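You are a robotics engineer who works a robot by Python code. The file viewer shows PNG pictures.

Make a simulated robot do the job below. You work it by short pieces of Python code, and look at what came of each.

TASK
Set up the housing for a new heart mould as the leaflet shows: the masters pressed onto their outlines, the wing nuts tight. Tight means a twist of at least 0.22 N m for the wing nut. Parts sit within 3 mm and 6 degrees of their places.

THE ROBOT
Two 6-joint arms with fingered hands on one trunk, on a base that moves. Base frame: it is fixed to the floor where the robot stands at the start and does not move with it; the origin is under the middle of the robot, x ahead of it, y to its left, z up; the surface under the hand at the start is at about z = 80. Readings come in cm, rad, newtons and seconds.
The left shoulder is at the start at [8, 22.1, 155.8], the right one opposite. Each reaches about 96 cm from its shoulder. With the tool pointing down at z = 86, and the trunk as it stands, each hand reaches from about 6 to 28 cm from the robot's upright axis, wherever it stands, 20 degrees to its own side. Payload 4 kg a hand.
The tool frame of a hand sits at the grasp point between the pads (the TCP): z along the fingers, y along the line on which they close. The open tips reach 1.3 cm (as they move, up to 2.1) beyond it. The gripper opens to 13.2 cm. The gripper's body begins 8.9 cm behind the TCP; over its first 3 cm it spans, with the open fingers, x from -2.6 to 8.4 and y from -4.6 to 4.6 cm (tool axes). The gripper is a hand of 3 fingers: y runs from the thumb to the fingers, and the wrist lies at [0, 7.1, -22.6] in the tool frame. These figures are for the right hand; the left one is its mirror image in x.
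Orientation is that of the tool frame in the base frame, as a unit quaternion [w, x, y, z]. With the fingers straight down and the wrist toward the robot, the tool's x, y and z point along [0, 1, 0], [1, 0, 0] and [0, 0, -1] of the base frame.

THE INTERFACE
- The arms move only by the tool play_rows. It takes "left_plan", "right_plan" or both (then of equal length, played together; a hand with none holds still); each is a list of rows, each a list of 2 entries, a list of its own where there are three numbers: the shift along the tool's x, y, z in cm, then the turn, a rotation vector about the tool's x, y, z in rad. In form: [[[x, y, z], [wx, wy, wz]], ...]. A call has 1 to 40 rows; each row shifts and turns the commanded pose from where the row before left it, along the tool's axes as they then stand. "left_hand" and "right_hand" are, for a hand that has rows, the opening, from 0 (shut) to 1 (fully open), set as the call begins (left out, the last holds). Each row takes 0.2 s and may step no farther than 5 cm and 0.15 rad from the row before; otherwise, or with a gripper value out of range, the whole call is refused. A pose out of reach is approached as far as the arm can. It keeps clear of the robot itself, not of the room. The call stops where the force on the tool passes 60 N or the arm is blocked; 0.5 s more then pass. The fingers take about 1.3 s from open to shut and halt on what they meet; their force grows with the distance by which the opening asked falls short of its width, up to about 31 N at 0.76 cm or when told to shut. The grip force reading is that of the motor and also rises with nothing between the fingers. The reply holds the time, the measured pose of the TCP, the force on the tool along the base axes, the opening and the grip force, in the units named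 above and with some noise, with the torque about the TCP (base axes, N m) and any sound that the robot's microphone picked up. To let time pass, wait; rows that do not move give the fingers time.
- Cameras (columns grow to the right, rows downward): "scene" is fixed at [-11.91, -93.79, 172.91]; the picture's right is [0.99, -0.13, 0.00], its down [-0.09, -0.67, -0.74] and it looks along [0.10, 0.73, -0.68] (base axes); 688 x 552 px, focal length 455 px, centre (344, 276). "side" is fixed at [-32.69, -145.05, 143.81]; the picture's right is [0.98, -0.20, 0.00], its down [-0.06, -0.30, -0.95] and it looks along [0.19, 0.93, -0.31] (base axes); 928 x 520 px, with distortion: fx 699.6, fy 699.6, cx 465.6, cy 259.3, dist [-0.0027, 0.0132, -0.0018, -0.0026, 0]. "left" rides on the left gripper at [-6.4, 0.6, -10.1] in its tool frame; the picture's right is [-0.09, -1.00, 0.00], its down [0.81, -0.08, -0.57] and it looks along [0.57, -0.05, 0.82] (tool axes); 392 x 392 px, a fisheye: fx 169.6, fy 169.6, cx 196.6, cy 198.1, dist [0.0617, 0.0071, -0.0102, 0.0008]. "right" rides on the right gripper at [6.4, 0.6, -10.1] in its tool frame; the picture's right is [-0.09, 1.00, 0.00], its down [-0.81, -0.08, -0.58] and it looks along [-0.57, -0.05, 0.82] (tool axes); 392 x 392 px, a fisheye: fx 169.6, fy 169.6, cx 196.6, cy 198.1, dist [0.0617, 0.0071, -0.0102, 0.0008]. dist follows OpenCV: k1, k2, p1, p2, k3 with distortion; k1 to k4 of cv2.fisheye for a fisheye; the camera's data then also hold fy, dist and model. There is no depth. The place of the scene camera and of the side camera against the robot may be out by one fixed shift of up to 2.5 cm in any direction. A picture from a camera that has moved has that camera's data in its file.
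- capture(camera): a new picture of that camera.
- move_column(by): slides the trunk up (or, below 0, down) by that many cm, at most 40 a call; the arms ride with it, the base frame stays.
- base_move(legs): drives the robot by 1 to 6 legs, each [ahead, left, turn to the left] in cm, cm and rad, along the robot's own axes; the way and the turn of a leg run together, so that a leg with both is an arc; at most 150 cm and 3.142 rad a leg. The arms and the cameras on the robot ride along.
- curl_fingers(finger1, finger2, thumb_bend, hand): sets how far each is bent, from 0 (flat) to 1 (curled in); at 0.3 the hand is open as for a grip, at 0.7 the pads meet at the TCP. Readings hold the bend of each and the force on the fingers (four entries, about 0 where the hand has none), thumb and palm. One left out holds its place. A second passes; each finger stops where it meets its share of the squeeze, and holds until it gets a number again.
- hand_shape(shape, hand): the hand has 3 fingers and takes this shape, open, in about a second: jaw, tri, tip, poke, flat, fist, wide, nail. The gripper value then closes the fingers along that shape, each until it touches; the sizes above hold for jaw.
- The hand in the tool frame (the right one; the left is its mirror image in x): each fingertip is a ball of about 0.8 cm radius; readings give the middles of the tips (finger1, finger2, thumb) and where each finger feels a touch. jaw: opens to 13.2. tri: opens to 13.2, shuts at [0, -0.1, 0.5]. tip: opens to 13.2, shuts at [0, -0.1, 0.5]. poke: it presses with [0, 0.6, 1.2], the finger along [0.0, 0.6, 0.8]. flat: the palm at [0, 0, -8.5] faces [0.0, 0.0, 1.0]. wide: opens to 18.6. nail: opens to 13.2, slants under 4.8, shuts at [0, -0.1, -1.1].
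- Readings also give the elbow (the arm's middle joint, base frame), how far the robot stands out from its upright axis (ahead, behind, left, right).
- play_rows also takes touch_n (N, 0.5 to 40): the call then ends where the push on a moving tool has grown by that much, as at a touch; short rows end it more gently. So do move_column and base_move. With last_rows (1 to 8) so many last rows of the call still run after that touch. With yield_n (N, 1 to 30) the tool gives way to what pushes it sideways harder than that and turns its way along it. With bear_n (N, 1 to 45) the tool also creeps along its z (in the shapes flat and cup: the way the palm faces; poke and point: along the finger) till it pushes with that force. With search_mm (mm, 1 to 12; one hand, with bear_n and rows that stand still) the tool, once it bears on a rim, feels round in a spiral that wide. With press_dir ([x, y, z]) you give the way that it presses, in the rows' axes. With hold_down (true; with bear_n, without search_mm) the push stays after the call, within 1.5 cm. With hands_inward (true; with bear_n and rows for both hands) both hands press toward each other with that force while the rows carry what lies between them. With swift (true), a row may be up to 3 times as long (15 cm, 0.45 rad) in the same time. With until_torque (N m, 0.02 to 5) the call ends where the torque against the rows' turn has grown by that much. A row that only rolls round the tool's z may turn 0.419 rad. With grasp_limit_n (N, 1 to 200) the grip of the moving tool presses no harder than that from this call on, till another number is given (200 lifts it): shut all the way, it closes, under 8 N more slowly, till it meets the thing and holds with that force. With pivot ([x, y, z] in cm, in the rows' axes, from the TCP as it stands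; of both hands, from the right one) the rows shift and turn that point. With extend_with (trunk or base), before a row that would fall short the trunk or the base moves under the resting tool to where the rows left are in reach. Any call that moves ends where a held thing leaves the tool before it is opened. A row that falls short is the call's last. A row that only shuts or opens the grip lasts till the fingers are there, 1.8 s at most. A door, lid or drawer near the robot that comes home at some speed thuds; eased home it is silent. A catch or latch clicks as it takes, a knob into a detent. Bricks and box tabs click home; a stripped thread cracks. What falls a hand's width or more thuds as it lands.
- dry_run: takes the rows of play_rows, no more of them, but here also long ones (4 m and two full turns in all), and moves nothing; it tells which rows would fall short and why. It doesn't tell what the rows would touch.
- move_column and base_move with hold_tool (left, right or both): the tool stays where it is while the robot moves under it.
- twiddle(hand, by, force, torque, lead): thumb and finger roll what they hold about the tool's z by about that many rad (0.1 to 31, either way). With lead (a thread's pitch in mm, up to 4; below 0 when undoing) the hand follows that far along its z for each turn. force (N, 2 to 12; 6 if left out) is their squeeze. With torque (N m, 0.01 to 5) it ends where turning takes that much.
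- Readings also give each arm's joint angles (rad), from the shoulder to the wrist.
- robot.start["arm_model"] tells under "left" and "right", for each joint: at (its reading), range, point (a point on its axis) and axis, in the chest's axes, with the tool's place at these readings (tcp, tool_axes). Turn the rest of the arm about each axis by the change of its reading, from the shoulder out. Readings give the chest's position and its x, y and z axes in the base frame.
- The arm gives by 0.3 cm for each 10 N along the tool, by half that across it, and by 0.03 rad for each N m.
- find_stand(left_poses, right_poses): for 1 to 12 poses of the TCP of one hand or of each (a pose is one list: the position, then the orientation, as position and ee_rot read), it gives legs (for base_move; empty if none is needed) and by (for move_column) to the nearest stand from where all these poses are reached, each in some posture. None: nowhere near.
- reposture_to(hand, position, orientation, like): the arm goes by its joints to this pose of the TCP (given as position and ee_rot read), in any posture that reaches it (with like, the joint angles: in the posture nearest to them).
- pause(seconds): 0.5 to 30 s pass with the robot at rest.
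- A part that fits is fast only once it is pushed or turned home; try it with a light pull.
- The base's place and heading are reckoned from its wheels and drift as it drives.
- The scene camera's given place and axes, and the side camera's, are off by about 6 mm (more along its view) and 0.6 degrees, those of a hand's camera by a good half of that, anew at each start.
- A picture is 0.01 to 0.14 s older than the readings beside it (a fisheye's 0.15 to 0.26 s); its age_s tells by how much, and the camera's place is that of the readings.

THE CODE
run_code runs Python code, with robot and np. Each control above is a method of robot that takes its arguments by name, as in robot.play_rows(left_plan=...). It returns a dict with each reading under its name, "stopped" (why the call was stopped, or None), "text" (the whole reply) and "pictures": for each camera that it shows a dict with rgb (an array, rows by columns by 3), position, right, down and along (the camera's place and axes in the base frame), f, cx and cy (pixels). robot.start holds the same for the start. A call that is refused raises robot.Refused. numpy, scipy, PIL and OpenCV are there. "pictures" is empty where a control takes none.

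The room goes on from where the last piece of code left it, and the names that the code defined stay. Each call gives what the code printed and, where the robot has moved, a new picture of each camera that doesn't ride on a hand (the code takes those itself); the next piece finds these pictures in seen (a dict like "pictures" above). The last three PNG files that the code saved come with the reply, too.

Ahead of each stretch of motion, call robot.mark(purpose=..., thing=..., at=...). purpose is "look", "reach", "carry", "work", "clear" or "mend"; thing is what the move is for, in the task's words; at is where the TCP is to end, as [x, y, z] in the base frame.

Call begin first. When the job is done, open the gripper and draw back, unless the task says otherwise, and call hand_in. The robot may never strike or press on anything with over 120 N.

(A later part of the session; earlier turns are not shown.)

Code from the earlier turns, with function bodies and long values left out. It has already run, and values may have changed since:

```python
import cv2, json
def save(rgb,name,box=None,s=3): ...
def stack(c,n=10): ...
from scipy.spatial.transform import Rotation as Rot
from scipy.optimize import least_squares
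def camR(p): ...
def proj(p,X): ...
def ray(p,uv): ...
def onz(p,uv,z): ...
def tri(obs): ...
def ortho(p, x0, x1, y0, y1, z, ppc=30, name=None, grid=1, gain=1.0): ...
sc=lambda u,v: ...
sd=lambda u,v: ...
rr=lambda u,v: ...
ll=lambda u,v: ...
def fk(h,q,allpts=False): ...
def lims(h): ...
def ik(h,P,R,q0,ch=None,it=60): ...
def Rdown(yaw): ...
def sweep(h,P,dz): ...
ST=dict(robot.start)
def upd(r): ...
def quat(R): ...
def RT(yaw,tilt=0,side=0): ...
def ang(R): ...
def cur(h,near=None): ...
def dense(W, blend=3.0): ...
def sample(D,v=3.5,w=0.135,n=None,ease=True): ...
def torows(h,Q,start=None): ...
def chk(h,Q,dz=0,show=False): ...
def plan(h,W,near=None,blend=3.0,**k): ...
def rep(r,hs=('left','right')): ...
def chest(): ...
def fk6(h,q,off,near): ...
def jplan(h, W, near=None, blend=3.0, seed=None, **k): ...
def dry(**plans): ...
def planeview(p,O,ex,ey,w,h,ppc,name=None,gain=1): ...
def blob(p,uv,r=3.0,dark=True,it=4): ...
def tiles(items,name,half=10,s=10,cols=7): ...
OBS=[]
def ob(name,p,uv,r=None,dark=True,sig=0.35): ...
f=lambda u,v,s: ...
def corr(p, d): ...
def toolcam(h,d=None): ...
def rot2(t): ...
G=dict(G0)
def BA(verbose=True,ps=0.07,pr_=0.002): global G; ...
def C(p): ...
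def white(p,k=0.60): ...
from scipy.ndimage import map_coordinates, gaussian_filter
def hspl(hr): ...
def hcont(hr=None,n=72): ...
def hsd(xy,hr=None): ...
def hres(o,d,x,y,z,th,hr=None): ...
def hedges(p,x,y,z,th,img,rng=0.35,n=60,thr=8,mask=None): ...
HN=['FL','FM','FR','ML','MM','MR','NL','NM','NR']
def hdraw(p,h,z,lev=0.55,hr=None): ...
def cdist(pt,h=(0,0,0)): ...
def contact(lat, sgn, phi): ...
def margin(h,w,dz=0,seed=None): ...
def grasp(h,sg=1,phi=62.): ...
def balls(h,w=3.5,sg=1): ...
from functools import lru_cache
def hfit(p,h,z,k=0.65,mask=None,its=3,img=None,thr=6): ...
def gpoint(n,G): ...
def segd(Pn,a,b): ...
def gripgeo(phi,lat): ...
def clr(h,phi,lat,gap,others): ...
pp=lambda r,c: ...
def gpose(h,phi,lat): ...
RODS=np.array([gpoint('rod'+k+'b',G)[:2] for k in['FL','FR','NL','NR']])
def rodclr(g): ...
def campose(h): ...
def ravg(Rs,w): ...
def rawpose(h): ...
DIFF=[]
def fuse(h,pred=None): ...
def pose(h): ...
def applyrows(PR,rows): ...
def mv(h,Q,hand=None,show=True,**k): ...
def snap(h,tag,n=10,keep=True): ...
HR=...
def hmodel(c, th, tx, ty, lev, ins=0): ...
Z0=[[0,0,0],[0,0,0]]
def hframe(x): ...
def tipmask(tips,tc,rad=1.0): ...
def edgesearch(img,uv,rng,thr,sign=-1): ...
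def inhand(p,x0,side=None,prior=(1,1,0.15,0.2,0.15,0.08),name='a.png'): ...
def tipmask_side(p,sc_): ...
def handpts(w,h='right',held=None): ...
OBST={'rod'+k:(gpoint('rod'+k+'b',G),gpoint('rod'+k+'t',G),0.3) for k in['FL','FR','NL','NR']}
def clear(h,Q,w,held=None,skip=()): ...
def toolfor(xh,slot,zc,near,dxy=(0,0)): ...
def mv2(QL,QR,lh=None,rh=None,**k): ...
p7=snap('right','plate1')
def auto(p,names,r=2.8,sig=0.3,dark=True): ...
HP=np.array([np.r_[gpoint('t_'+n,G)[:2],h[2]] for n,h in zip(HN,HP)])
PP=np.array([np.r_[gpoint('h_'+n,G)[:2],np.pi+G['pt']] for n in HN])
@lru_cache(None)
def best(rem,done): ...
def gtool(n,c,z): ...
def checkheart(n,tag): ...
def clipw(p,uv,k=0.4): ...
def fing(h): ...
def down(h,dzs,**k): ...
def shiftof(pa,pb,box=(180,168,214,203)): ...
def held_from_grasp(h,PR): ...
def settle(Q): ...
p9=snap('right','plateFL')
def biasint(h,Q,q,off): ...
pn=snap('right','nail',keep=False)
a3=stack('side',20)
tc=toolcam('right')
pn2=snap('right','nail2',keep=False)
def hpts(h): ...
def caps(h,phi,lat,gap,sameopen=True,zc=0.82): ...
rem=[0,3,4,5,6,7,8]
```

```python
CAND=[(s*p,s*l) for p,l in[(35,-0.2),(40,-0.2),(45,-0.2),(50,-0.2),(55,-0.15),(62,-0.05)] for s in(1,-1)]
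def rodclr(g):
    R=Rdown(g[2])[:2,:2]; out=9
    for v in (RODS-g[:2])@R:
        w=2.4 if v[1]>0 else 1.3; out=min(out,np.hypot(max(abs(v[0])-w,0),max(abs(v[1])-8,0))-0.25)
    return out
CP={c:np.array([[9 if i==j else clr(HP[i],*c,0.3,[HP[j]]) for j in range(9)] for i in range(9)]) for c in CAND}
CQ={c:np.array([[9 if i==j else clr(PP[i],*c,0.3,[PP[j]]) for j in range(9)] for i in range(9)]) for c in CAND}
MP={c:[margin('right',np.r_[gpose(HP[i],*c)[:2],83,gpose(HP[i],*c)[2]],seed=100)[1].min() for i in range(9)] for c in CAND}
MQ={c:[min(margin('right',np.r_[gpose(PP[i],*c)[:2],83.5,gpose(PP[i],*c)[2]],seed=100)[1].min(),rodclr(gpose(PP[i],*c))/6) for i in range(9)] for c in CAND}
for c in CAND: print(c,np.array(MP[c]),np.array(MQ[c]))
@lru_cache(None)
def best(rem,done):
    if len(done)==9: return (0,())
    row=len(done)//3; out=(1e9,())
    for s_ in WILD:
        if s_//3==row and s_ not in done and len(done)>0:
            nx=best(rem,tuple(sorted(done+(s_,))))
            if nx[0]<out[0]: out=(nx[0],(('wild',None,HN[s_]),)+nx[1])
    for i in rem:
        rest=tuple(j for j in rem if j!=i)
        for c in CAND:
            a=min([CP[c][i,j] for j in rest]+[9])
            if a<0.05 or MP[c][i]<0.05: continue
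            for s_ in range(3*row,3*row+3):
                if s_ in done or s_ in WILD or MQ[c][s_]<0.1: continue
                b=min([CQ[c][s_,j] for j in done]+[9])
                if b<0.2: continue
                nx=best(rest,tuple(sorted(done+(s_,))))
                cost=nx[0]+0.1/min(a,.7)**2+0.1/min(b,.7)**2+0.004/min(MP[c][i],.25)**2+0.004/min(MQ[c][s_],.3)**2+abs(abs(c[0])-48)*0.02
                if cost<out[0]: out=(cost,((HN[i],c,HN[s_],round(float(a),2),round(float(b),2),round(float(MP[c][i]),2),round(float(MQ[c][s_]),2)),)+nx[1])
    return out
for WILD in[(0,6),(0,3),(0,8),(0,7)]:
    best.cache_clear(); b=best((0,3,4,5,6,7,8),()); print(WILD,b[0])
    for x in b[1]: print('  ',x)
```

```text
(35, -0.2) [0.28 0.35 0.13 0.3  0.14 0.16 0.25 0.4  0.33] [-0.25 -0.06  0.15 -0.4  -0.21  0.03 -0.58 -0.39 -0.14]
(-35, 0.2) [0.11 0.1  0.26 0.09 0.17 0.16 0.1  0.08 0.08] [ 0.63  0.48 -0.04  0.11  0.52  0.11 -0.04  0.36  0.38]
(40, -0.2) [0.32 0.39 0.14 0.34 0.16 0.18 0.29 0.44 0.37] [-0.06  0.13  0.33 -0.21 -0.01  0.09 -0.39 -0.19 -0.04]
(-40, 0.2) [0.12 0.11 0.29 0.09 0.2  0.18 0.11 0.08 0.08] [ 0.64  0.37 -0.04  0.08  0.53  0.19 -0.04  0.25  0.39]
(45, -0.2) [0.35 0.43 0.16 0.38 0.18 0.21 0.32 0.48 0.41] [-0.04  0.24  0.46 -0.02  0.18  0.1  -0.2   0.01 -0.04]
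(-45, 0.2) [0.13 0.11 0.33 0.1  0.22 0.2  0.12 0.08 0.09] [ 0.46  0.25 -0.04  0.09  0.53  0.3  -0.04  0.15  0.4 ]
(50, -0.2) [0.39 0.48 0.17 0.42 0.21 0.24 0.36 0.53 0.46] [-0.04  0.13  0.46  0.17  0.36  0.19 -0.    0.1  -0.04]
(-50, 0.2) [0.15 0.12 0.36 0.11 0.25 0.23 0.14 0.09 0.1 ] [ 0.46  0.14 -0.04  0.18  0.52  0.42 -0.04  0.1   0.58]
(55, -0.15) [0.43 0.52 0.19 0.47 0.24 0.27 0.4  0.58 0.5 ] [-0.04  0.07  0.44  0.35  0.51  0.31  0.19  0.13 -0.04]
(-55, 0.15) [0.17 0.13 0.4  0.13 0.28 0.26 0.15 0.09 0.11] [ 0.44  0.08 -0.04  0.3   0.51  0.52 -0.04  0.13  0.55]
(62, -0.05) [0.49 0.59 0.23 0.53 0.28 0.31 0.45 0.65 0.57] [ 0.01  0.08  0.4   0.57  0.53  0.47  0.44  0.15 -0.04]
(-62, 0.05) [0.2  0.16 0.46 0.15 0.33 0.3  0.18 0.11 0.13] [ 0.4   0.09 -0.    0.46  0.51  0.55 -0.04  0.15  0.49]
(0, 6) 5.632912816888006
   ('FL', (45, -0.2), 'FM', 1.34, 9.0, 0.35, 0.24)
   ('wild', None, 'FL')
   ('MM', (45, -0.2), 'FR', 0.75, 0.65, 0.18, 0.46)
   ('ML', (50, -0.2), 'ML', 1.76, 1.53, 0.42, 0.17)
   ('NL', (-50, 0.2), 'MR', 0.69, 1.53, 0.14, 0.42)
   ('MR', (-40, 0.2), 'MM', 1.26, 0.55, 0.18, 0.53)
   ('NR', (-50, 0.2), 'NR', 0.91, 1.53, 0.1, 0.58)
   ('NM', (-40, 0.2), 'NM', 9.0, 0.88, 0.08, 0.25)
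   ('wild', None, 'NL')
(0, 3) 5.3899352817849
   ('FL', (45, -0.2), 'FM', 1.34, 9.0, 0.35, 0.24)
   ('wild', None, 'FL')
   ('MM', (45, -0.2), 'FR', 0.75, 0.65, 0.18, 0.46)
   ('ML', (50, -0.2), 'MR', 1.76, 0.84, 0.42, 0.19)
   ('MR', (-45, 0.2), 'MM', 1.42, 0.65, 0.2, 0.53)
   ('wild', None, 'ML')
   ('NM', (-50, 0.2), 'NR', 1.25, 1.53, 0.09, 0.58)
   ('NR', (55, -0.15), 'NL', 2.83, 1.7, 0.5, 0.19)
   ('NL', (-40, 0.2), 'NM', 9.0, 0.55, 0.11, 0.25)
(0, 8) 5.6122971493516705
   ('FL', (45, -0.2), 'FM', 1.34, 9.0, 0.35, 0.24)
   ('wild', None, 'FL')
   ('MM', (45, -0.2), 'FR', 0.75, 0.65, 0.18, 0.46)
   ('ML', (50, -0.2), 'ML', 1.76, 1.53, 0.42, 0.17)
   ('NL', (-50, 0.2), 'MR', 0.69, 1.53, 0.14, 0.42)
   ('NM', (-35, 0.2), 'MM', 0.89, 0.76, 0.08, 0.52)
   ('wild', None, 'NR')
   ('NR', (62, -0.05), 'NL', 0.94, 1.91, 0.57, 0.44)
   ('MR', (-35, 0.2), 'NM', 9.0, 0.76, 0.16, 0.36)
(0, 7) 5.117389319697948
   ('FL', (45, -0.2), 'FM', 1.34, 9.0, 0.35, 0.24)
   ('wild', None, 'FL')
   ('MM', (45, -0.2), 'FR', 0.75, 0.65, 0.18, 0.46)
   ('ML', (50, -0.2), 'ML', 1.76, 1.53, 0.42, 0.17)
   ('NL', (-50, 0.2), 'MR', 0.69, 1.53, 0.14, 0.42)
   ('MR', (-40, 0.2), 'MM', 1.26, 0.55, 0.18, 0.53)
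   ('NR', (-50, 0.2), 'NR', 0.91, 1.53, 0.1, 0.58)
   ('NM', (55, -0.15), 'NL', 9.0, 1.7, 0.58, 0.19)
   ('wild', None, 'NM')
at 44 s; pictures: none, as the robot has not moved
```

```python
_hp=handpts
def handpts(w,h='right',held=None):
    if ST[h+'_shape']!='nail' or w>4.8: return _hp(w,h,held)
    s=w/2+0.9; k=(w-3.6)/2; out=[]
    for x,sg in[(1.2,1),(-1.2,1),(0,-1)]:
        J=np.array([[x,sg*s,-1.1],[x,sg*(s+(2.0 if sg>0 else 1.6)),-2.0 if sg>0 else -2.8],[x,sg*((6.2 if sg>0 else 6.7)+0.55*k),-5.3],[x,sg*3,-9]]); r=[.8,.95,1.2,1.3]
        for i in range(3):
            for t in np.linspace(0,1,6): out.append(np.r_[J[i]+(J[i+1]-J[i])*t,r[i]+(r[i+1]-r[i])*t])
    m=1 if h=='right' else -1
    out+=[[0,0,-12.5,4.6],[m*6.6,0.6,-11,2.2],[0,3.5,-17,4.2],[0,7.1,-22.6,6]]
    if held is not None: out+=list(held)
    return np.array(out,float)
HELD=[[0,0,-0.5,1.6]]
TZ=G['tz']; HP=np.array([np.r_[gpoint('t_'+n,G)[:2],h[2]] for n,h in zip(HN,HP)])
def gtool(n,c,z):
    g=gpose(HP[HN.index(n)],*c); return np.r_[g[:2],z,g[2],0,0]
n,c,slot='FL',(45,-0.2),'FM'; w=gtool(n,c,83.4); print(w)
Q=settle(plan('right',[[40,-4,91.5,100,5,0],[38.5,-16,91,78,5,0],np.r_[w[:2],86,w[3:]],w],near=110,blend=4)); print(chk('right',Q),clear('right',Q,3.6))
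robot.mark(purpose='reach',thing='heart master',at=[w[0],w[1],81.5])
r=mv('right',Q,hand=3.5/13.2); fing('right')
p,h,ed=checkheart(n,'pre4'); tiles([(p,proj(C(p),np.r_[h[:2],TZ+.55]),n,ed)],'a.png',half=60,s=6,cols=1); save(p['rgb'],'r.png',s=2.5)
```

```text
[ 38.46 -23.04  83.4   64.77   0.     0.  ]
n=11 bad=[] margins=[1.16 1.05 0.98 2.29 0.2  1.8 ] end=[-0.16 -0.03  1.27 -0.56 -1.67 -0.91] {'lowz': 83.7}
t=46.5 stopped=None
 right [ 38.49 -23.17  83.37  64.93  -0.06  -0.03] F=[0.  0.6 0.9] T=[-0.01  0.01  0.02] w=3.52 gf=0.0
 ff [0.0, 0.0, 0.1, 0.1, 0.1, 0.0] tips [[1.21, 2.52, -1.06], [-1.21, 2.55, -1.1], [0.03, -2.72, -1.23]] [] []
seen FL [ 38.14 -22.62] 20.0 model [ 38.33 -22.84] 19.8 60 0.019
at 47 s; pictures: scene, side, a.png, r.png
```

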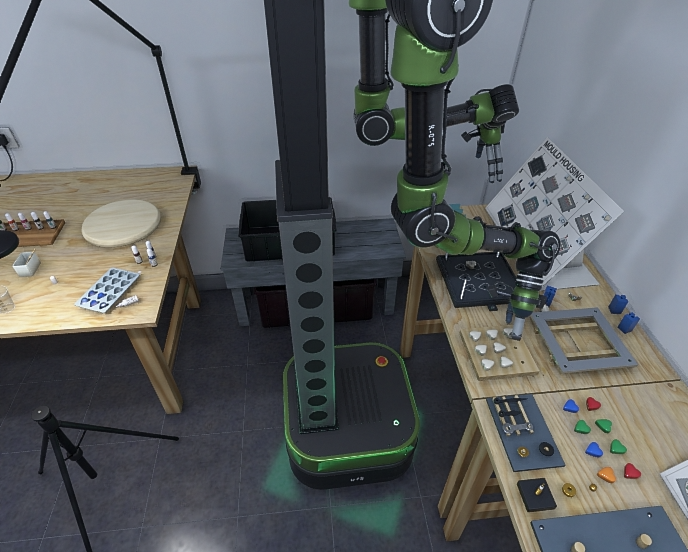

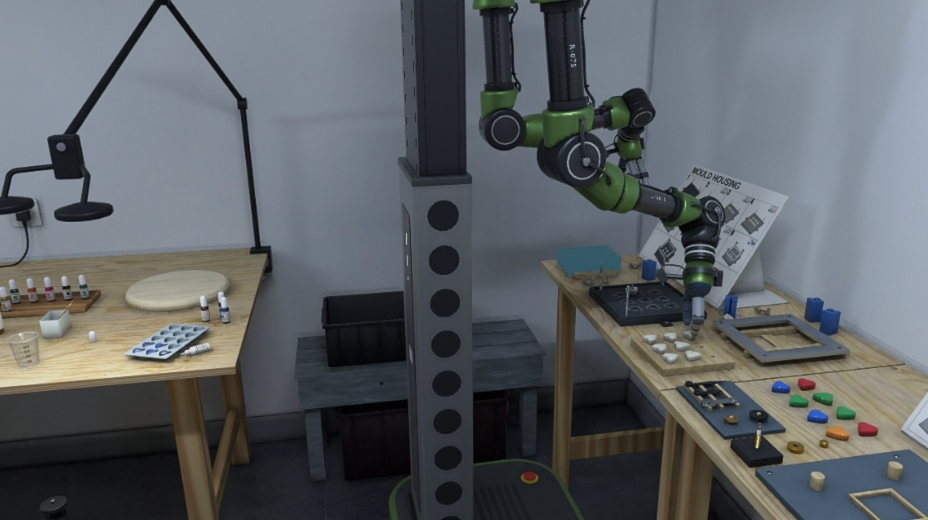

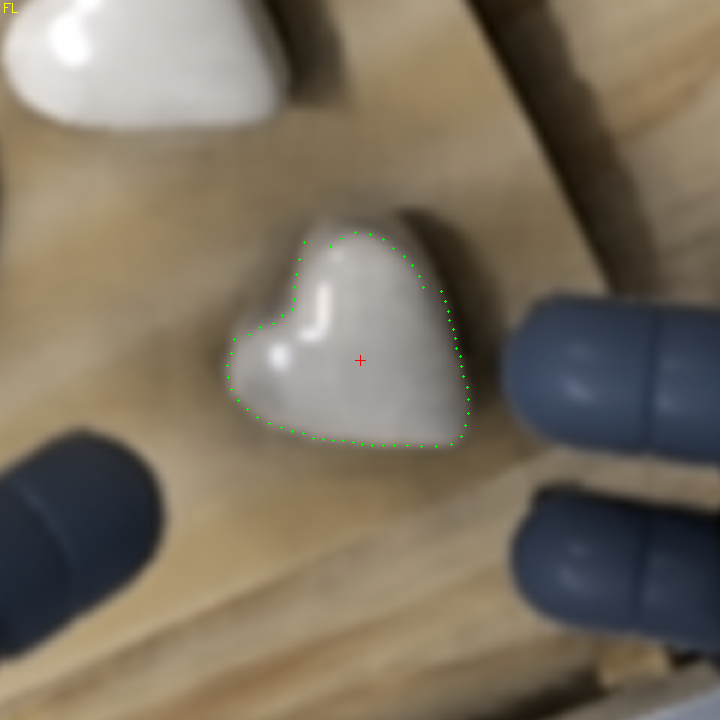

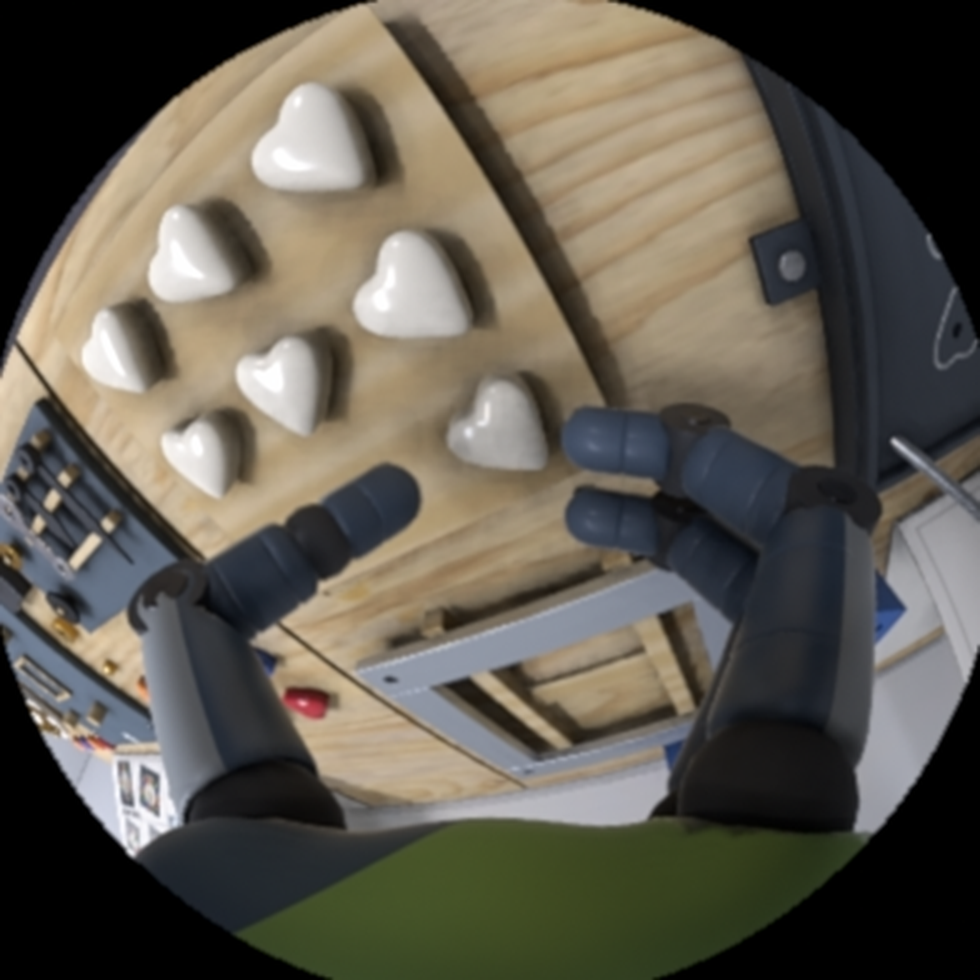

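```python
def localize(p,pts,uvs,sig=0.35,ps=0.25,prr=0.003,show=True):
    pc=C(p); pts=np.array(pts); uvs=np.array(uvs)
    def cam(d):
        q=dict(pc); Rr=Rot.from_rotvec(d[3:]).as_matrix(); q['position']=p['tcp'][0]+Rr@(pc['position']-p['tcp'][0])+d[:3]; q['right'],q['down'],q['along']=camR(pc)@Rr.T; return q
    s=least_squares(lambda d:np.r_[((proj(cam(d),pts)-uvs)/sig).ravel(),d[:3]/ps,d[3:]/prr],np.zeros(6),loss='soft_l1')
    if show: print('hand offset',s.x[:3],np.degrees(s.x[3:]),'res',np.round(s.fun[:-6]*sig,1).tolist())
    q=cam(s.x); q['done']=True
    return s.x,q
def seehearts(p,names):
    pts=[];uvs=[];ths=[]; m=tipmask(p['tips'],toolcam('right'))
    for n in names:
        i=HN.index(n); X=np.r_[HP[i,:2],TZ+.55]; uv=proj(C(p),X)
        if np.hypot(*(uv-[196,198]))>175 or not m(uv): continue
        h,ne,e,ed=hfit(p,HP[i],TZ,img=clipw(p,uv),mask=m); print(' ',n,h[:2]-HP[i,:2],np.degrees(h[2]-HP[i,2]).round(1),ne,round(e,3))
        pts.append(X); uvs.append(proj(C(p),np.r_[h[:2],TZ+.55]))
    return pts,uvs
pts,uvs=seehearts(p,['FL','ML','MM','MR','NL','NM','NR']); d,q=localize(p,pts,uvs)
print(DIFF[-1], rawpose('right')[0],campose('right')[0])
```

```text
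FL [-0.19  0.22] 0.2 60 0.019
  ML [-0.08  0.24] 1.6 60 0.019
  MM [-0.18  0.22] 1.9 60 0.038
  MR [-0.14  0.3 ] -0.4 60 0.031
  NL [-0.06  0.06] -0.0 60 0.03
  NM [-0.05  0.14] 0.0 60 0.036
  NR [0.08 0.36] 3.5 51 0.018
hand offset [ 0.14 -0.1   0.19] [-0.05 -0.02 -0.32] res [-1.2, -0.0, -2.3, 0.1, 0.3, 0.8, 0.2, 0.4, 0.4, -0.5, 0.4, -0.3, -1.2, -0.1]
('right', array([-0.12, -0.  , -0.06]), array([ 0.06, -0.22, -0.05])) [ 38.46 -23.24  83.32] [ 38.57 -23.29  83.38]
at 47 s; pictures: none, as the robot has not moved
```

```python
hh=np.r_[38.17,-22.69,np.radians(20)]; g=gpose(hh,*c); print(g)
Q=np.array([[g[0],g[1],z,g[2],0,0] for z in[82.9,82.4,82.0,81.75,81.6,81.5,81.4,81.3,81.2,81.1,81.0]])
r=mv('right',Q,touch_n=2.5); fing('right')
pa=snap('right','down4',keep=False)
r=mv('right',[Z0]*5,hand=0,grasp_limit_n=6,bear_n=3); fing('right')
p=snap('right','grip4',keep=False); tiles([(pa,[196,180],'down'),(p,[196,180],'shut')],'b.png',half=45,s=8,cols=2)
```

```text
[ 38.3  -22.89  65.  ]
t=48.7 stopped=stopped in row 8 (right hand): the force on the tool changed by as much as was asked; the commanded pose now lies on the row's line, as far along as the tool got
 right [ 38.4  -22.8   81.51  65.02  -0.13  -0.14] F=[ 0.7 -1.   2.4] T=[-0.04  0.08 -0.02] w=3.53 gf=0.1
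 ff [0.0, 0.0, 0.1, 0.0, 2.2, 0.0] tips [[1.21, 2.52, -1.06], [-1.21, 2.55, -1.1], [-0.05, -2.56, -1.17]] ['right_touch: [-, -, [0.1, -2.6, -0.13]]'] []
t=50.3 stopped=None
 right [ 38.37 -22.78  81.49  65.02  -0.1   -0.15] F=[-0.2 -0.8  4. ] T=[-0.03  0.01  0.  ] w=2.22 gf=5.1
 ff [1.8, 2.8, 0.0, 0.1, 7.8, 0.0] tips [[1.27, 1.68, -1.11], [-1.21, 1.99, -1.08], [0.07, -2.08, -1.15]] ['right_touch: [[0.83, 1.1, -0.94], [-1.0, 1.52, -1.09], [0.01, -1.5, -0.69]]'] []
at 50 s; pictures: scene, side, b.png
```

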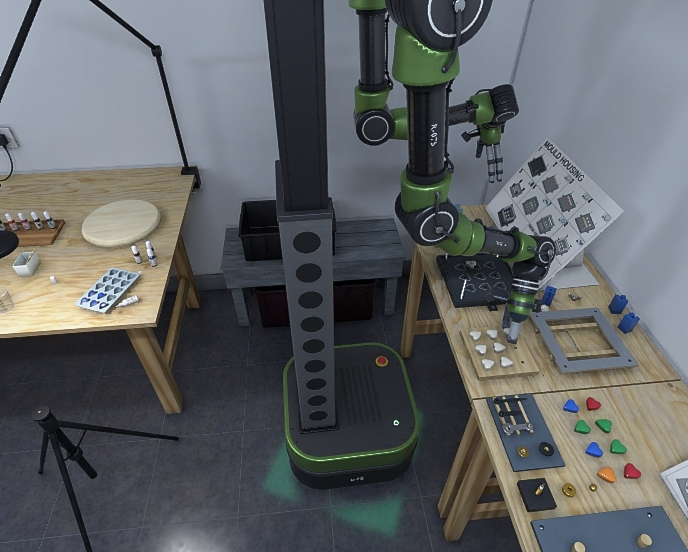

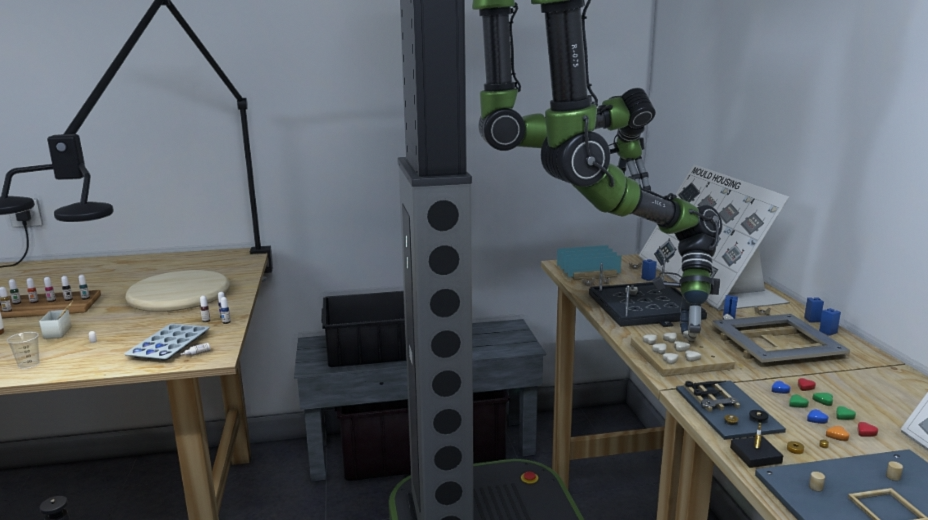

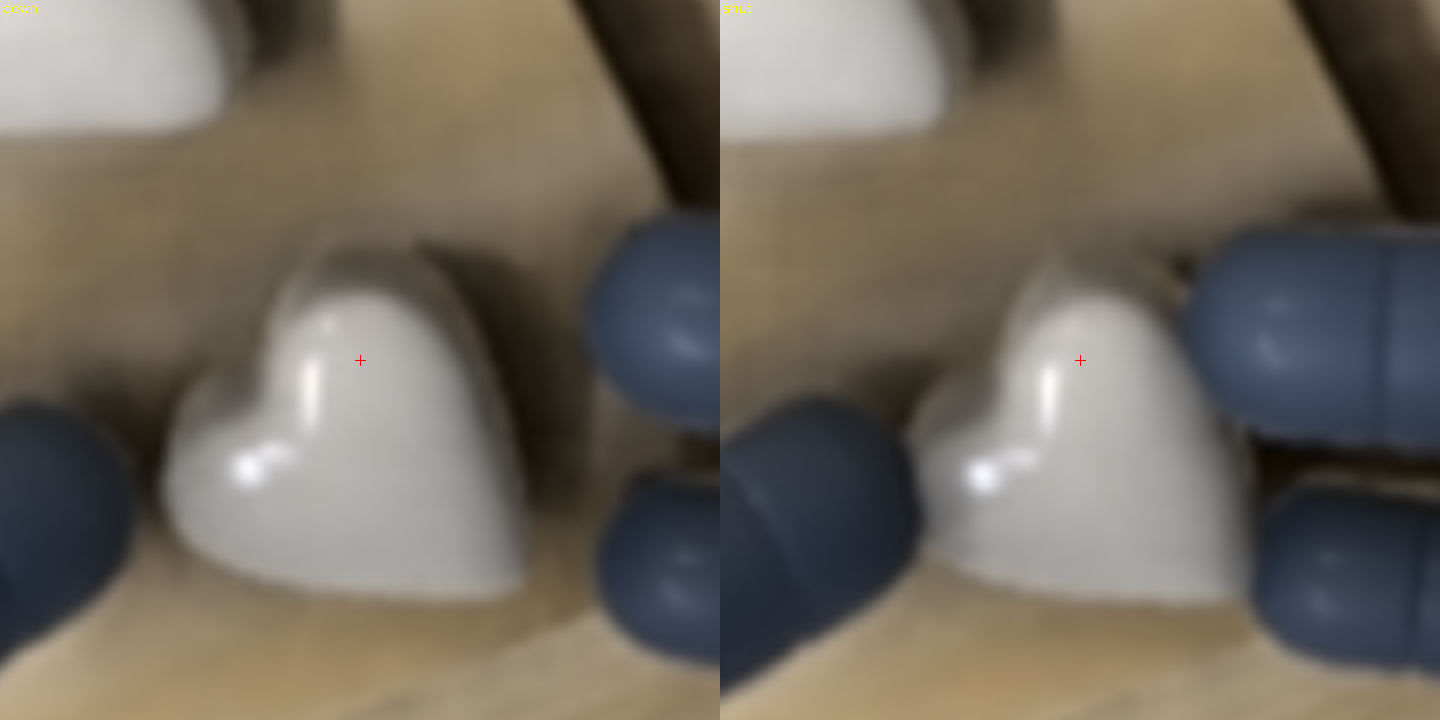

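```python
PG=p
robot.mark(purpose='carry',thing='heart master',at=[43.1,-0.8,81.6])
r=down('right',[-0.3,-0.5,-0.6,-0.5,-0.2,0]); fing('right')
SER=[PG,snap('right','c0',keep=False)]
w0=cur('right')
Q=settle(plan('right',[[38.4,-21.5,w0[2],40,0,0]],v=0.8,w=0.05)); print(chk('right',Q))
r=mv('right',Q); fing('right'); SER.append(snap('right','c1',keep=False))
tiles([(s,[196,190],s['tag']) for s in SER],'b.png',half=32,s=7,cols=3)
```

```text
t=51.7 stopped=None
 right [ 38.35 -22.74  83.55  65.04  -0.1   -0.15] F=[0.3 0.9 0.2] T=[-0.01  0.01 -0.04] w=2.13 gf=3.4
 ff [1.7, 2.8, 0.0, 0.1, 4.5, 0.1] tips [[1.24, 1.62, -1.09], [-1.14, 2.01, -1.07], [0.07, -2.08, -1.15]] ['right_touch: [[0.74, 1.07, -0.8], [-0.94, 1.4, -1.03], [-0.11, -1.37, -1.06]]'] []
n=11 bad=[] margins=[1.7  1.12 1.17 2.31 0.16 2.12] end=[-0.14  0.03  1.21 -0.36 -1.85 -0.55]
t=54.1 stopped=None
 right [ 38.37 -21.54  83.55  40.02   0.1    0.07] F=[-0.1 -0.5 -0.5] T=[0.02 0.03 0.01] w=2.13 gf=4.5
 ff [1.7, 2.9, 0.0, 0.1, 4.3, 0.0] tips [[1.24, 1.62, -1.09], [-1.14, 2.01, -1.07], [0.07, -2.08, -1.15]] ['right_touch: [[0.81, 1.05, -0.86], [-1.0, 1.44, -1.04], [-0.03, -1.38, -1.01]]'] []
at 54 s; pictures: scene, side, b.png
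```

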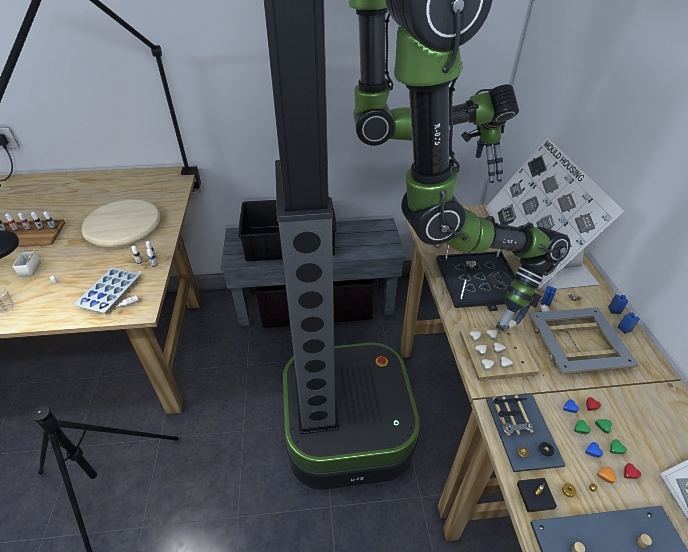

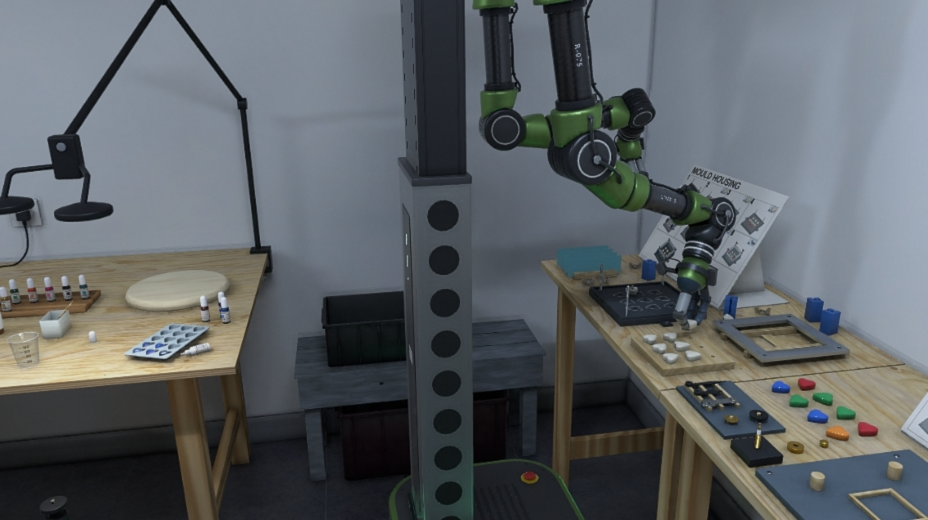

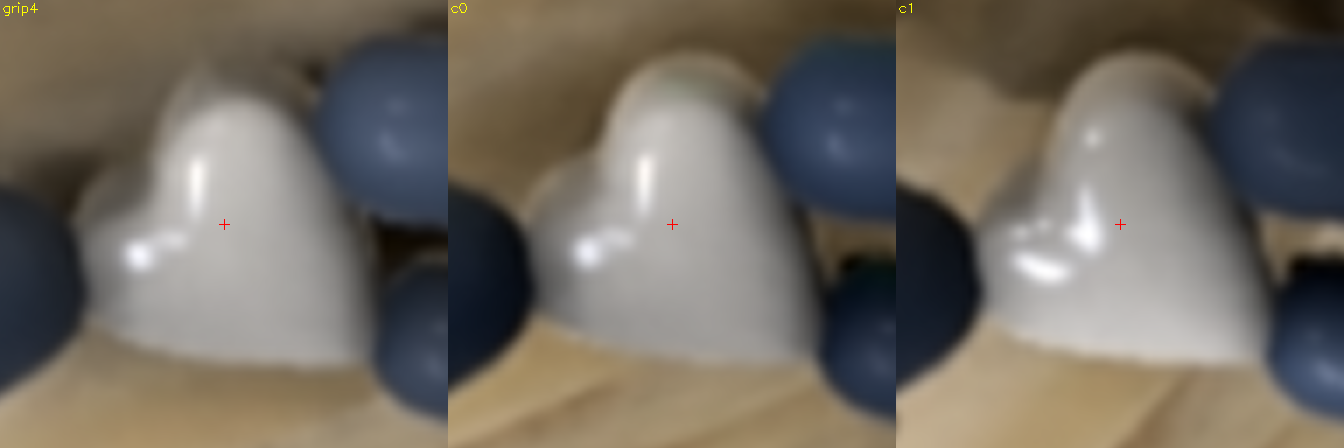

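```python
Q=settle(plan('right',[[38.5,-19,w0[2],-30,0,0]],v=1.0,w=0.075)); print(chk('right',Q),clear('right',Q,2.2,HELD))
r=mv('right',Q); fing('right'); SER.append(snap('right','c2',keep=False))
def farprof(p,cols=(185,195,205),r0=200,r1=218):
    w=white(p,0.72); out=[]
    for u in cols:
        s=np.arange(r0,r1,0.1); I=map_coordinates(w,[s,np.full_like(s,u)],order=3); out.append(round(float(s[np.gradient(I).argmin()]),1))
    return out
print([farprof(s) for s in SER])
tiles([(s,[196,190],s['tag']) for s in SER[1:]],'b.png',half=32,s=7,cols=3)
```

```text
n=19 bad=[] margins=[1.73 1.19 1.13 2.52 0.07 2.48] end=[ 0.02  0.05  1.19  0.33 -1.86  0.5 ] {'lowz': 82.5}
t=58.1 stopped=None
 right [ 38.47 -19.02  83.52 -30.01  -0.23  -0.02] F=[-0.9  0.7  0.3] T=[-0.01 -0.02  0.01] w=2.13 gf=4.5
 ff [1.3, 3.4, 0.0, 0.0, 4.4, 0.0] tips [[1.16, 1.7, -1.14], [-1.21, 1.87, -1.11], [0.07, -2.08, -1.15]] ['right_touch: [[0.86, 1.1, -0.94], [-1.04, 1.44, -0.92], [-0.1, -1.4, -0.96]]'] []
[[207.7, 209.8, 210.2], [207.5, 208.9, 209.8], [207.5, 209.2, 210.0], [207.6, 209.4, 210.3]]
at 58 s; pictures: scene, side, b.png
```

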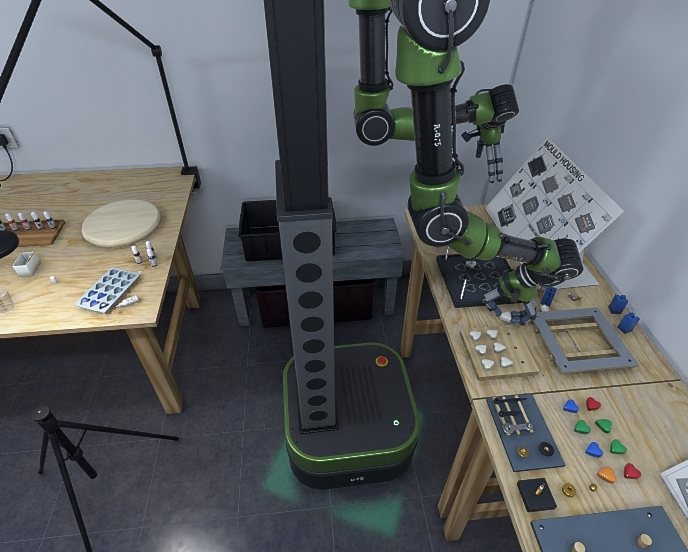

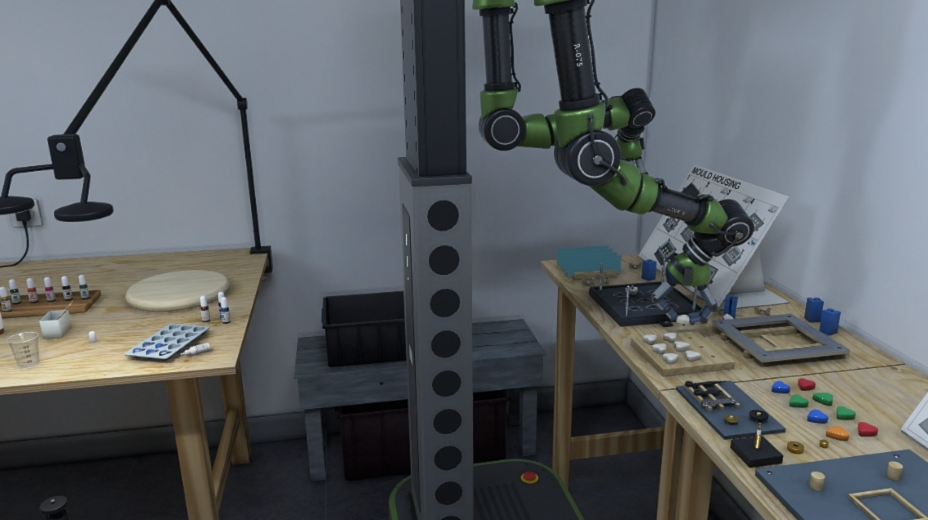

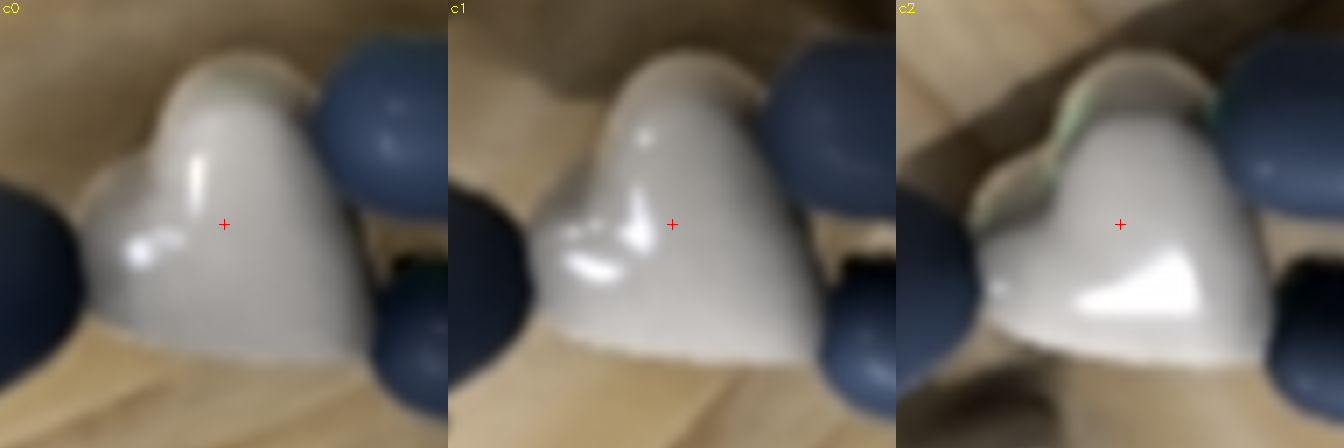

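```python
OBST['fallen2']=(np.array([37.6,4.3,82.4]),np.array([37.6,4.3,82.5]),1.7)
XH=held_from_grasp(hh,PG['tcp']); print(XH[:3],np.degrees(XH[3:]))
w1=toolfor(XH,'FM',82.76+2.0,-136); w1[4:]=0; print(w1)
Q=settle(plan('right',[[38.5,-15,83.8,-80,0,0],[39.3,-8,83.8,-105,0,0],w1],near=-30,v=1.3,w=0.08)); print(chk('right',Q),clear('right',Q,2.2,HELD)); 
r=mv('right',Q); fing('right'); p=snap('right','slotFM'); SER.append(p); print(farprof(p))
save(p['rgb'],'r.png',s=3); tiles([(s,[196,190],s['tag']) for s in SER[2:]],'b.png',half=32,s=7,cols=3)
```

```text
[ 0.22 -0.01 -1.27] [-45.02  -0.1    0.15]
[  42.94   -0.68   83.49 -136.37    0.      0.  ]
n=26 bad=[] margins=[1.36 1.03 1.16 2.12 0.16 0.31] end=[-0.5  -0.02  1.27  0.3  -0.59  2.69] {'rodFL': 2.1, 'rodFR': 3.5, 'lowz': 82.4}
t=64.4 stopped=None
 right [  43.02   -0.75   83.53 -136.39   -0.18    0.04] F=[0.6 0.2 0. ] T=[ 0.01 -0.01 -0.02] w=2.13 gf=5.5
 ff [1.2, 3.2, 0.1, 0.0, 4.1, 0.0] tips [[1.22, 1.58, -1.08], [-1.21, 1.87, -1.11], [0.07, -2.08, -1.15]] ['right_touch: [[0.84, 1.06, -0.93], [-1.05, 1.44, -1.0], [-0.11, -1.41, -1.02]]'] []
[207.3, 209.1, 210.2]
at 64 s; pictures: scene, side, r.png, b.png
```

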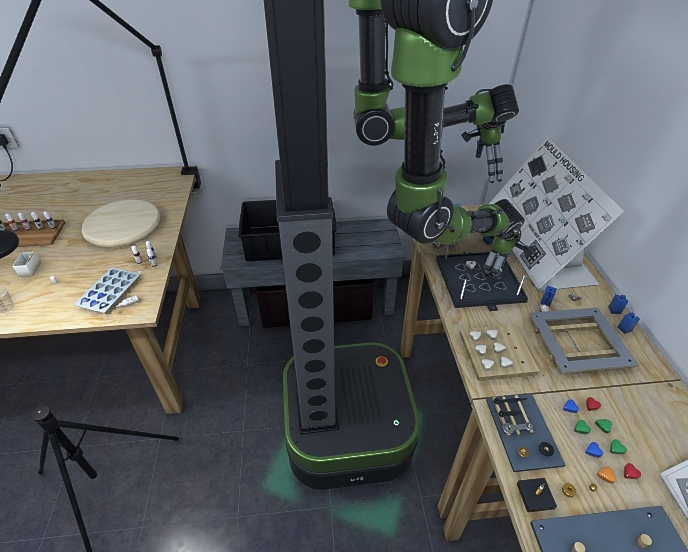

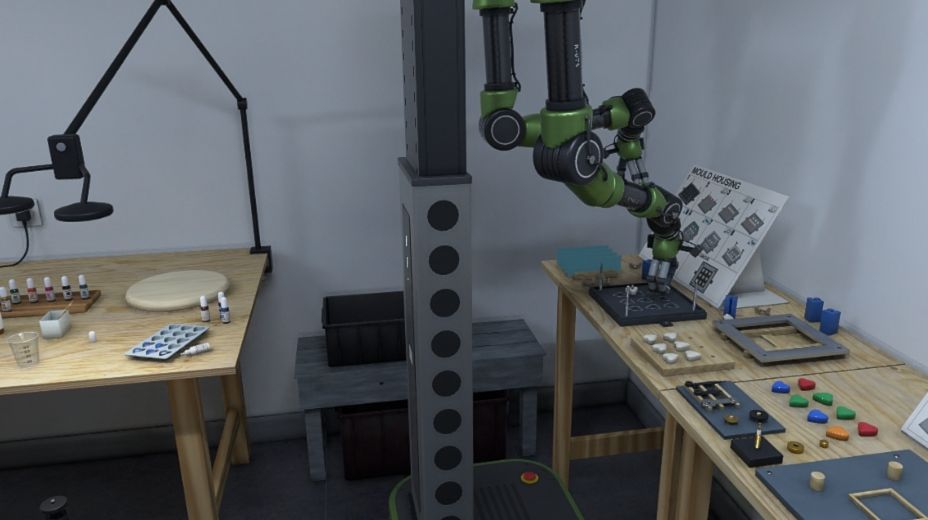

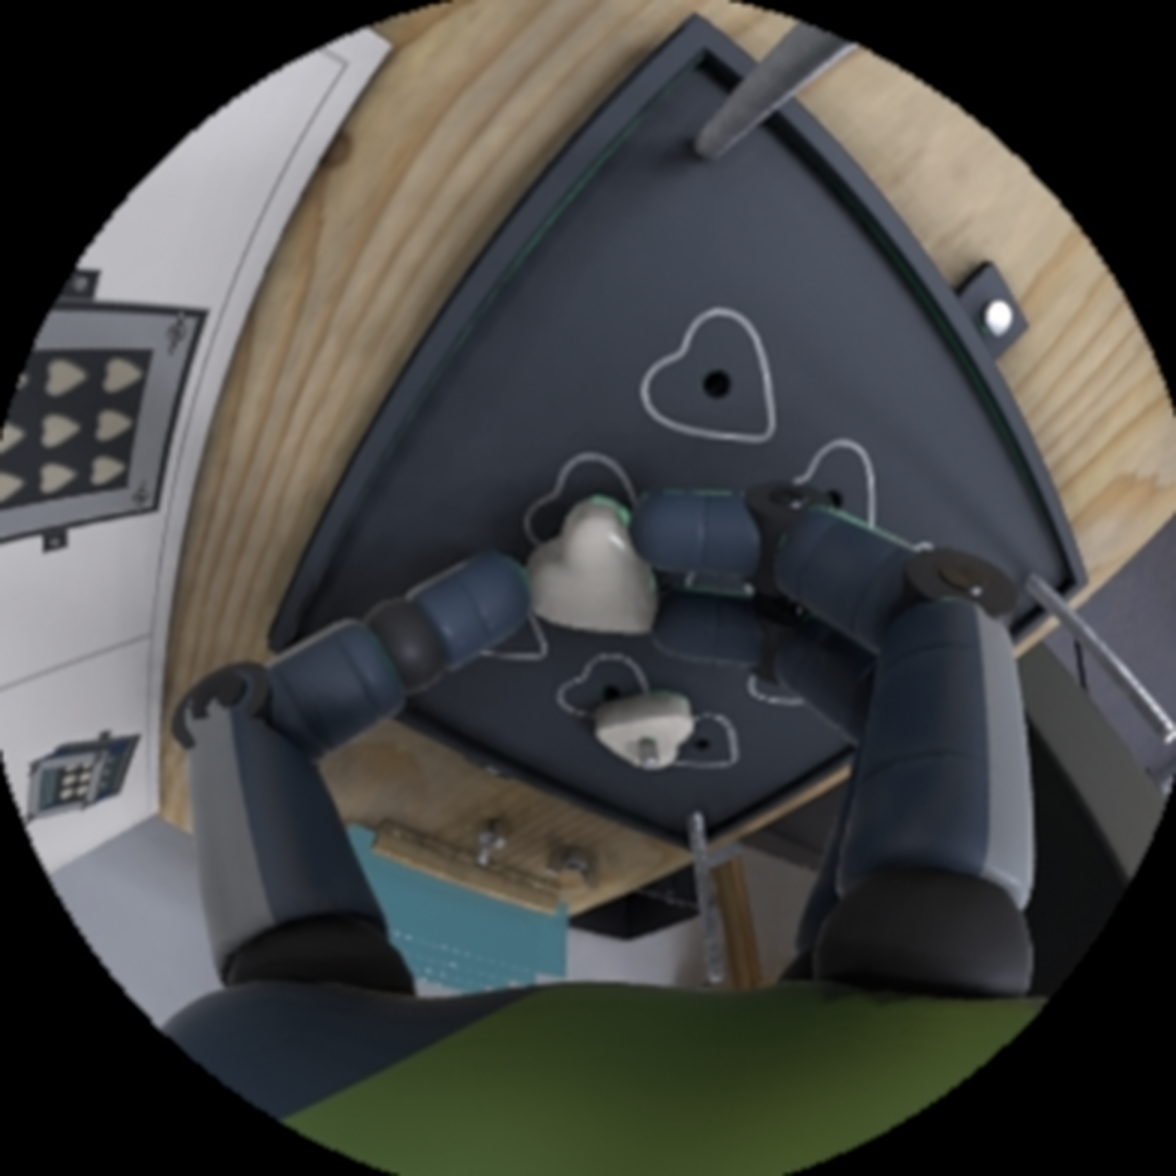

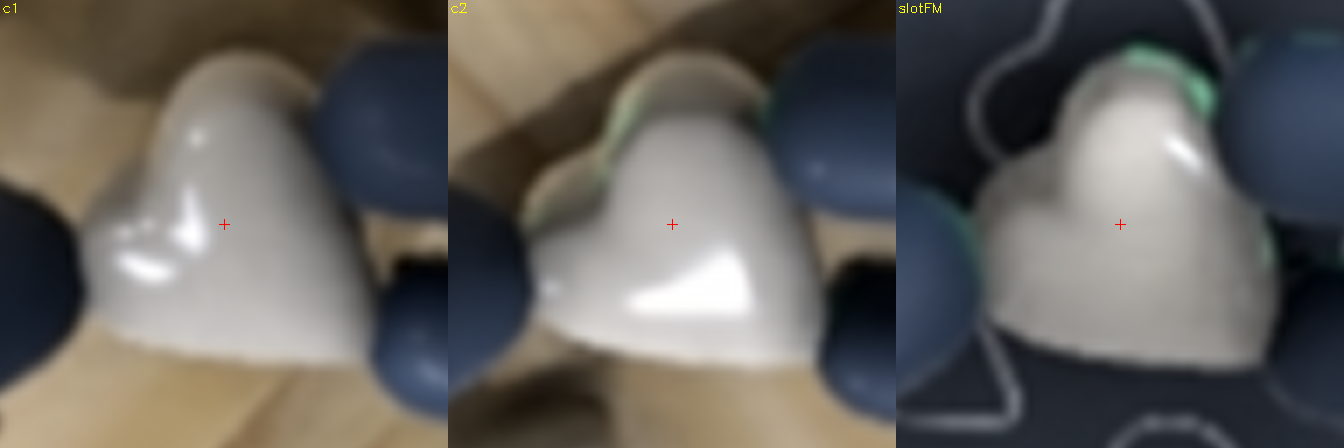

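```python
HO=HR+0.2
def ridge(img,uv,rng,thr):
    tg=np.roll(uv,-1,0)-np.roll(uv,1,0); nr=np.c_[tg[:,1],-tg[:,0]]; nr/=np.linalg.norm(nr,axis=1,keepdims=True)
    s=np.linspace(-rng-2,rng+2,int((rng+2)*8)+1); U=uv[:,None]+s[None,:,None]*nr[:,None]
    I=map_coordinates(img,[U[...,1],U[...,0]],order=3,mode='nearest'); out=[]
    for i in range(len(uv)):
        y=I[i]; sc_=y[8:-8]-np.maximum(y[:-16],y[16:]); k=sc_.argmax()
        if sc_[k]>thr and 0<k<len(sc_)-1:
            k+=8; k=k-2+y[k-2:k+3].argmax(); den=y[k-1]-2*y[k]+y[k+1]
            if den<0: out.append((i,uv[i]+nr[i]*(s[k]+0.25*0.5*(y[k-1]-y[k+1])/den),nr[i]))
    return out
def outl(slot,ho=None):
    X=gpoint('h_'+slot,G); return np.c_[hcont(HO if ho is None else ho)@rot2(np.pi+G['pt']).T+X[:2],np.full(72,X[2])]
def movecam(p,d):
    pc=C(p); q=dict(pc); Rr=Rot.from_rotvec(d[3:]).as_matrix(); q['position']=p['tcp'][0]+Rr@(pc['position']-p['tcp'][0])+d[:3]; q['right'],q['down'],q['along']=camR(pc)@Rr.T; q['done']=True; return q
for it in range(3):
    E=[(C(pp_),s_,ridge(np.asarray(pp_['rgb']).mean(2),proj(C(pp_),outl(s_)),2.5,12)) for pp_,ss in((p7,['NM','NR','MM','MR','FR','FM']),(p9,['NM','NR','MM','MR','FM','FR','NL'])) for s_ in ss]
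    s=least_squares(lambda ho:np.concatenate([[(uv[i]-e)@n for i,e,n in es] for cam,s_,es in E for uv in[proj(cam,outl(s_,ho))]]),HO,loss='soft_l1',f_scale=0.4); HO=s.x
print('outline',HO,HO-HR,np.std(s.fun))
def fmask(p,held=True,rad=1.1):
    tc=toolcam(p['hand']); H=handpts(ST[p['hand']+'_width'],p['hand'],[[0,0,np.mean(p['tips'][:,2])+0.4,1.75]] if held else None)
    H=H[H[:,2]>-9.5]; uv=proj(tc,H[:,:3]); rr=H[:,3]*rad/np.linalg.norm(H[:,:3]-tc['position'],axis=1)*178
    return lambda e:(np.linalg.norm(uv-e,axis=1)>rr).all() and np.hypot(*(e-[196,198]))<188 and e[1]<325
def plateloc(p,slots,held=True,name=None,ps=0.3):
    img=np.asarray(p['rgb']).mean(2); m=fmask(p,held); d=np.zeros(6)
    for it in range(3):
        q=movecam(p,d); E=[(s_,[e for e in ridge(img,proj(q,outl(s_)),5 if it==0 else 2,10) if m(e[1])]) for s_ in slots]; E=[e for e in E if e[1]]
        def res(d):
            q=movecam(p,d); return np.r_[np.concatenate([[(uv[i]-e)@n for i,e,n in es] for s_,es in E for uv in[proj(q,outl(s_))]])/0.8,d[:3]/ps,d[3:]/0.003]
        s=least_squares(res,d,loss='cauchy',f_scale=0.6); d=s.x
    print('hand offset',d[:3],np.degrees(d[3:]),{s_:len(es) for s_,es in E},'med',np.median(np.abs(s.fun[:-6])).round(2))
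    if name: q=movecam(p,d); tiles([(p,[196,180],'',*[proj(q,outl(s_))[::2] for s_ in slots])],name,half=100,s=5,cols=1)
    return d
HBD=0.08; HT=1.12
def silfit(p,x0,prior=(1,1,0.08,0.2,0.04,0.04),name=None,fitd=False):
    tc=toolcam(p['hand']); a=np.asarray(p['rgb']); img=a.mean(2); img=np.minimum(img,np.percentile(img[180:200,186:206],40)*0.8); m=tipmask(p['tips'],tc,1.0); x=np.r_[x0,HBD]
    L=lambda x,lev,ins:(lambda c,M:np.c_[hcont(HR-ins),np.full(72,lev)]@M.T+c)(*hframe(x))
    for it in range(4):
        A,B=proj(tc,L(x,0,0)),proj(tc,L(x,-HT,-x[6])); rg=5 if it==0 else 2
        ins=lambda poly,e:cv2.pointPolygonTest(poly.astype(np.float32),(float(e[0]),float(e[1])),True)
        E=[(0,[e for e in edgesearch(img,A,rg,6) if m(e[1]) and ins(B,A[e[0]])<-1 and e[2][1]>0.2]),(1,[e for e in edgesearch(img,B,rg,6) if m(e[1]) and ins(A,B[e[0]])<-1 and e[2][1]<-0.1])]
        def res(y):
            U=[proj(tc,L(y,0,0)),proj(tc,L(y,-HT,-y[6]))]
            return np.r_[(y[:6]-x0)/prior,(y[6]-HBD)/(0.2 if fitd else 0.02),[(U[k][i]-e)@n/0.6 for k,es in E for i,e,n in es]]
        s=least_squares(res,x,loss='soft_l1'); x=s.x
    c,M=hframe(x); print('in hand',x[:3],np.degrees(x[3:6]),'d',x[6].round(2),'peg tip',c-M[:,2]*(HT+0.8),[len(e[1]) for e in E],np.sqrt(np.mean(s.fun[7:]**2)).round(2))
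    if name: tiles([(p,proj(tc,c),'',proj(tc,L(x,0,0))[::2],proj(tc,L(x,-HT,-x[6]))[::2],np.array([e[1] for k,es in E for e in es]))],name,half=35,s=10,cols=1)
    return x[:6]
d=plateloc(p,['FR','FM','MR','FL','ML'],name='a.png')
XH2=silfit(p,XH,name='b.png',fitd=True)
```

```text
outline [1.78 1.64 1.4  1.23 1.18 1.25 1.44 1.6  1.67 1.6  1.37 1.2  1.15] [0.12 0.09 0.06 0.06 0.06 0.06 0.08 0.1  0.11 0.12 0.1  0.09 0.09] 0.2393340714935088
hand offset [ 0.06 -0.01 -0.03] [ 0.07 -0.02 -0.1 ] {'FR': 72, 'FM': 17, 'MR': 33, 'FL': 13, 'ML': 40} med 0.07
in hand [ 0.15 -0.47 -1.27] [-48.9   -6.84   0.55] d 0.17 peg tip [ 0.17 -0.24  0.63] [18, 12] 1.24
at 64 s; pictures: a.png, b.png
```

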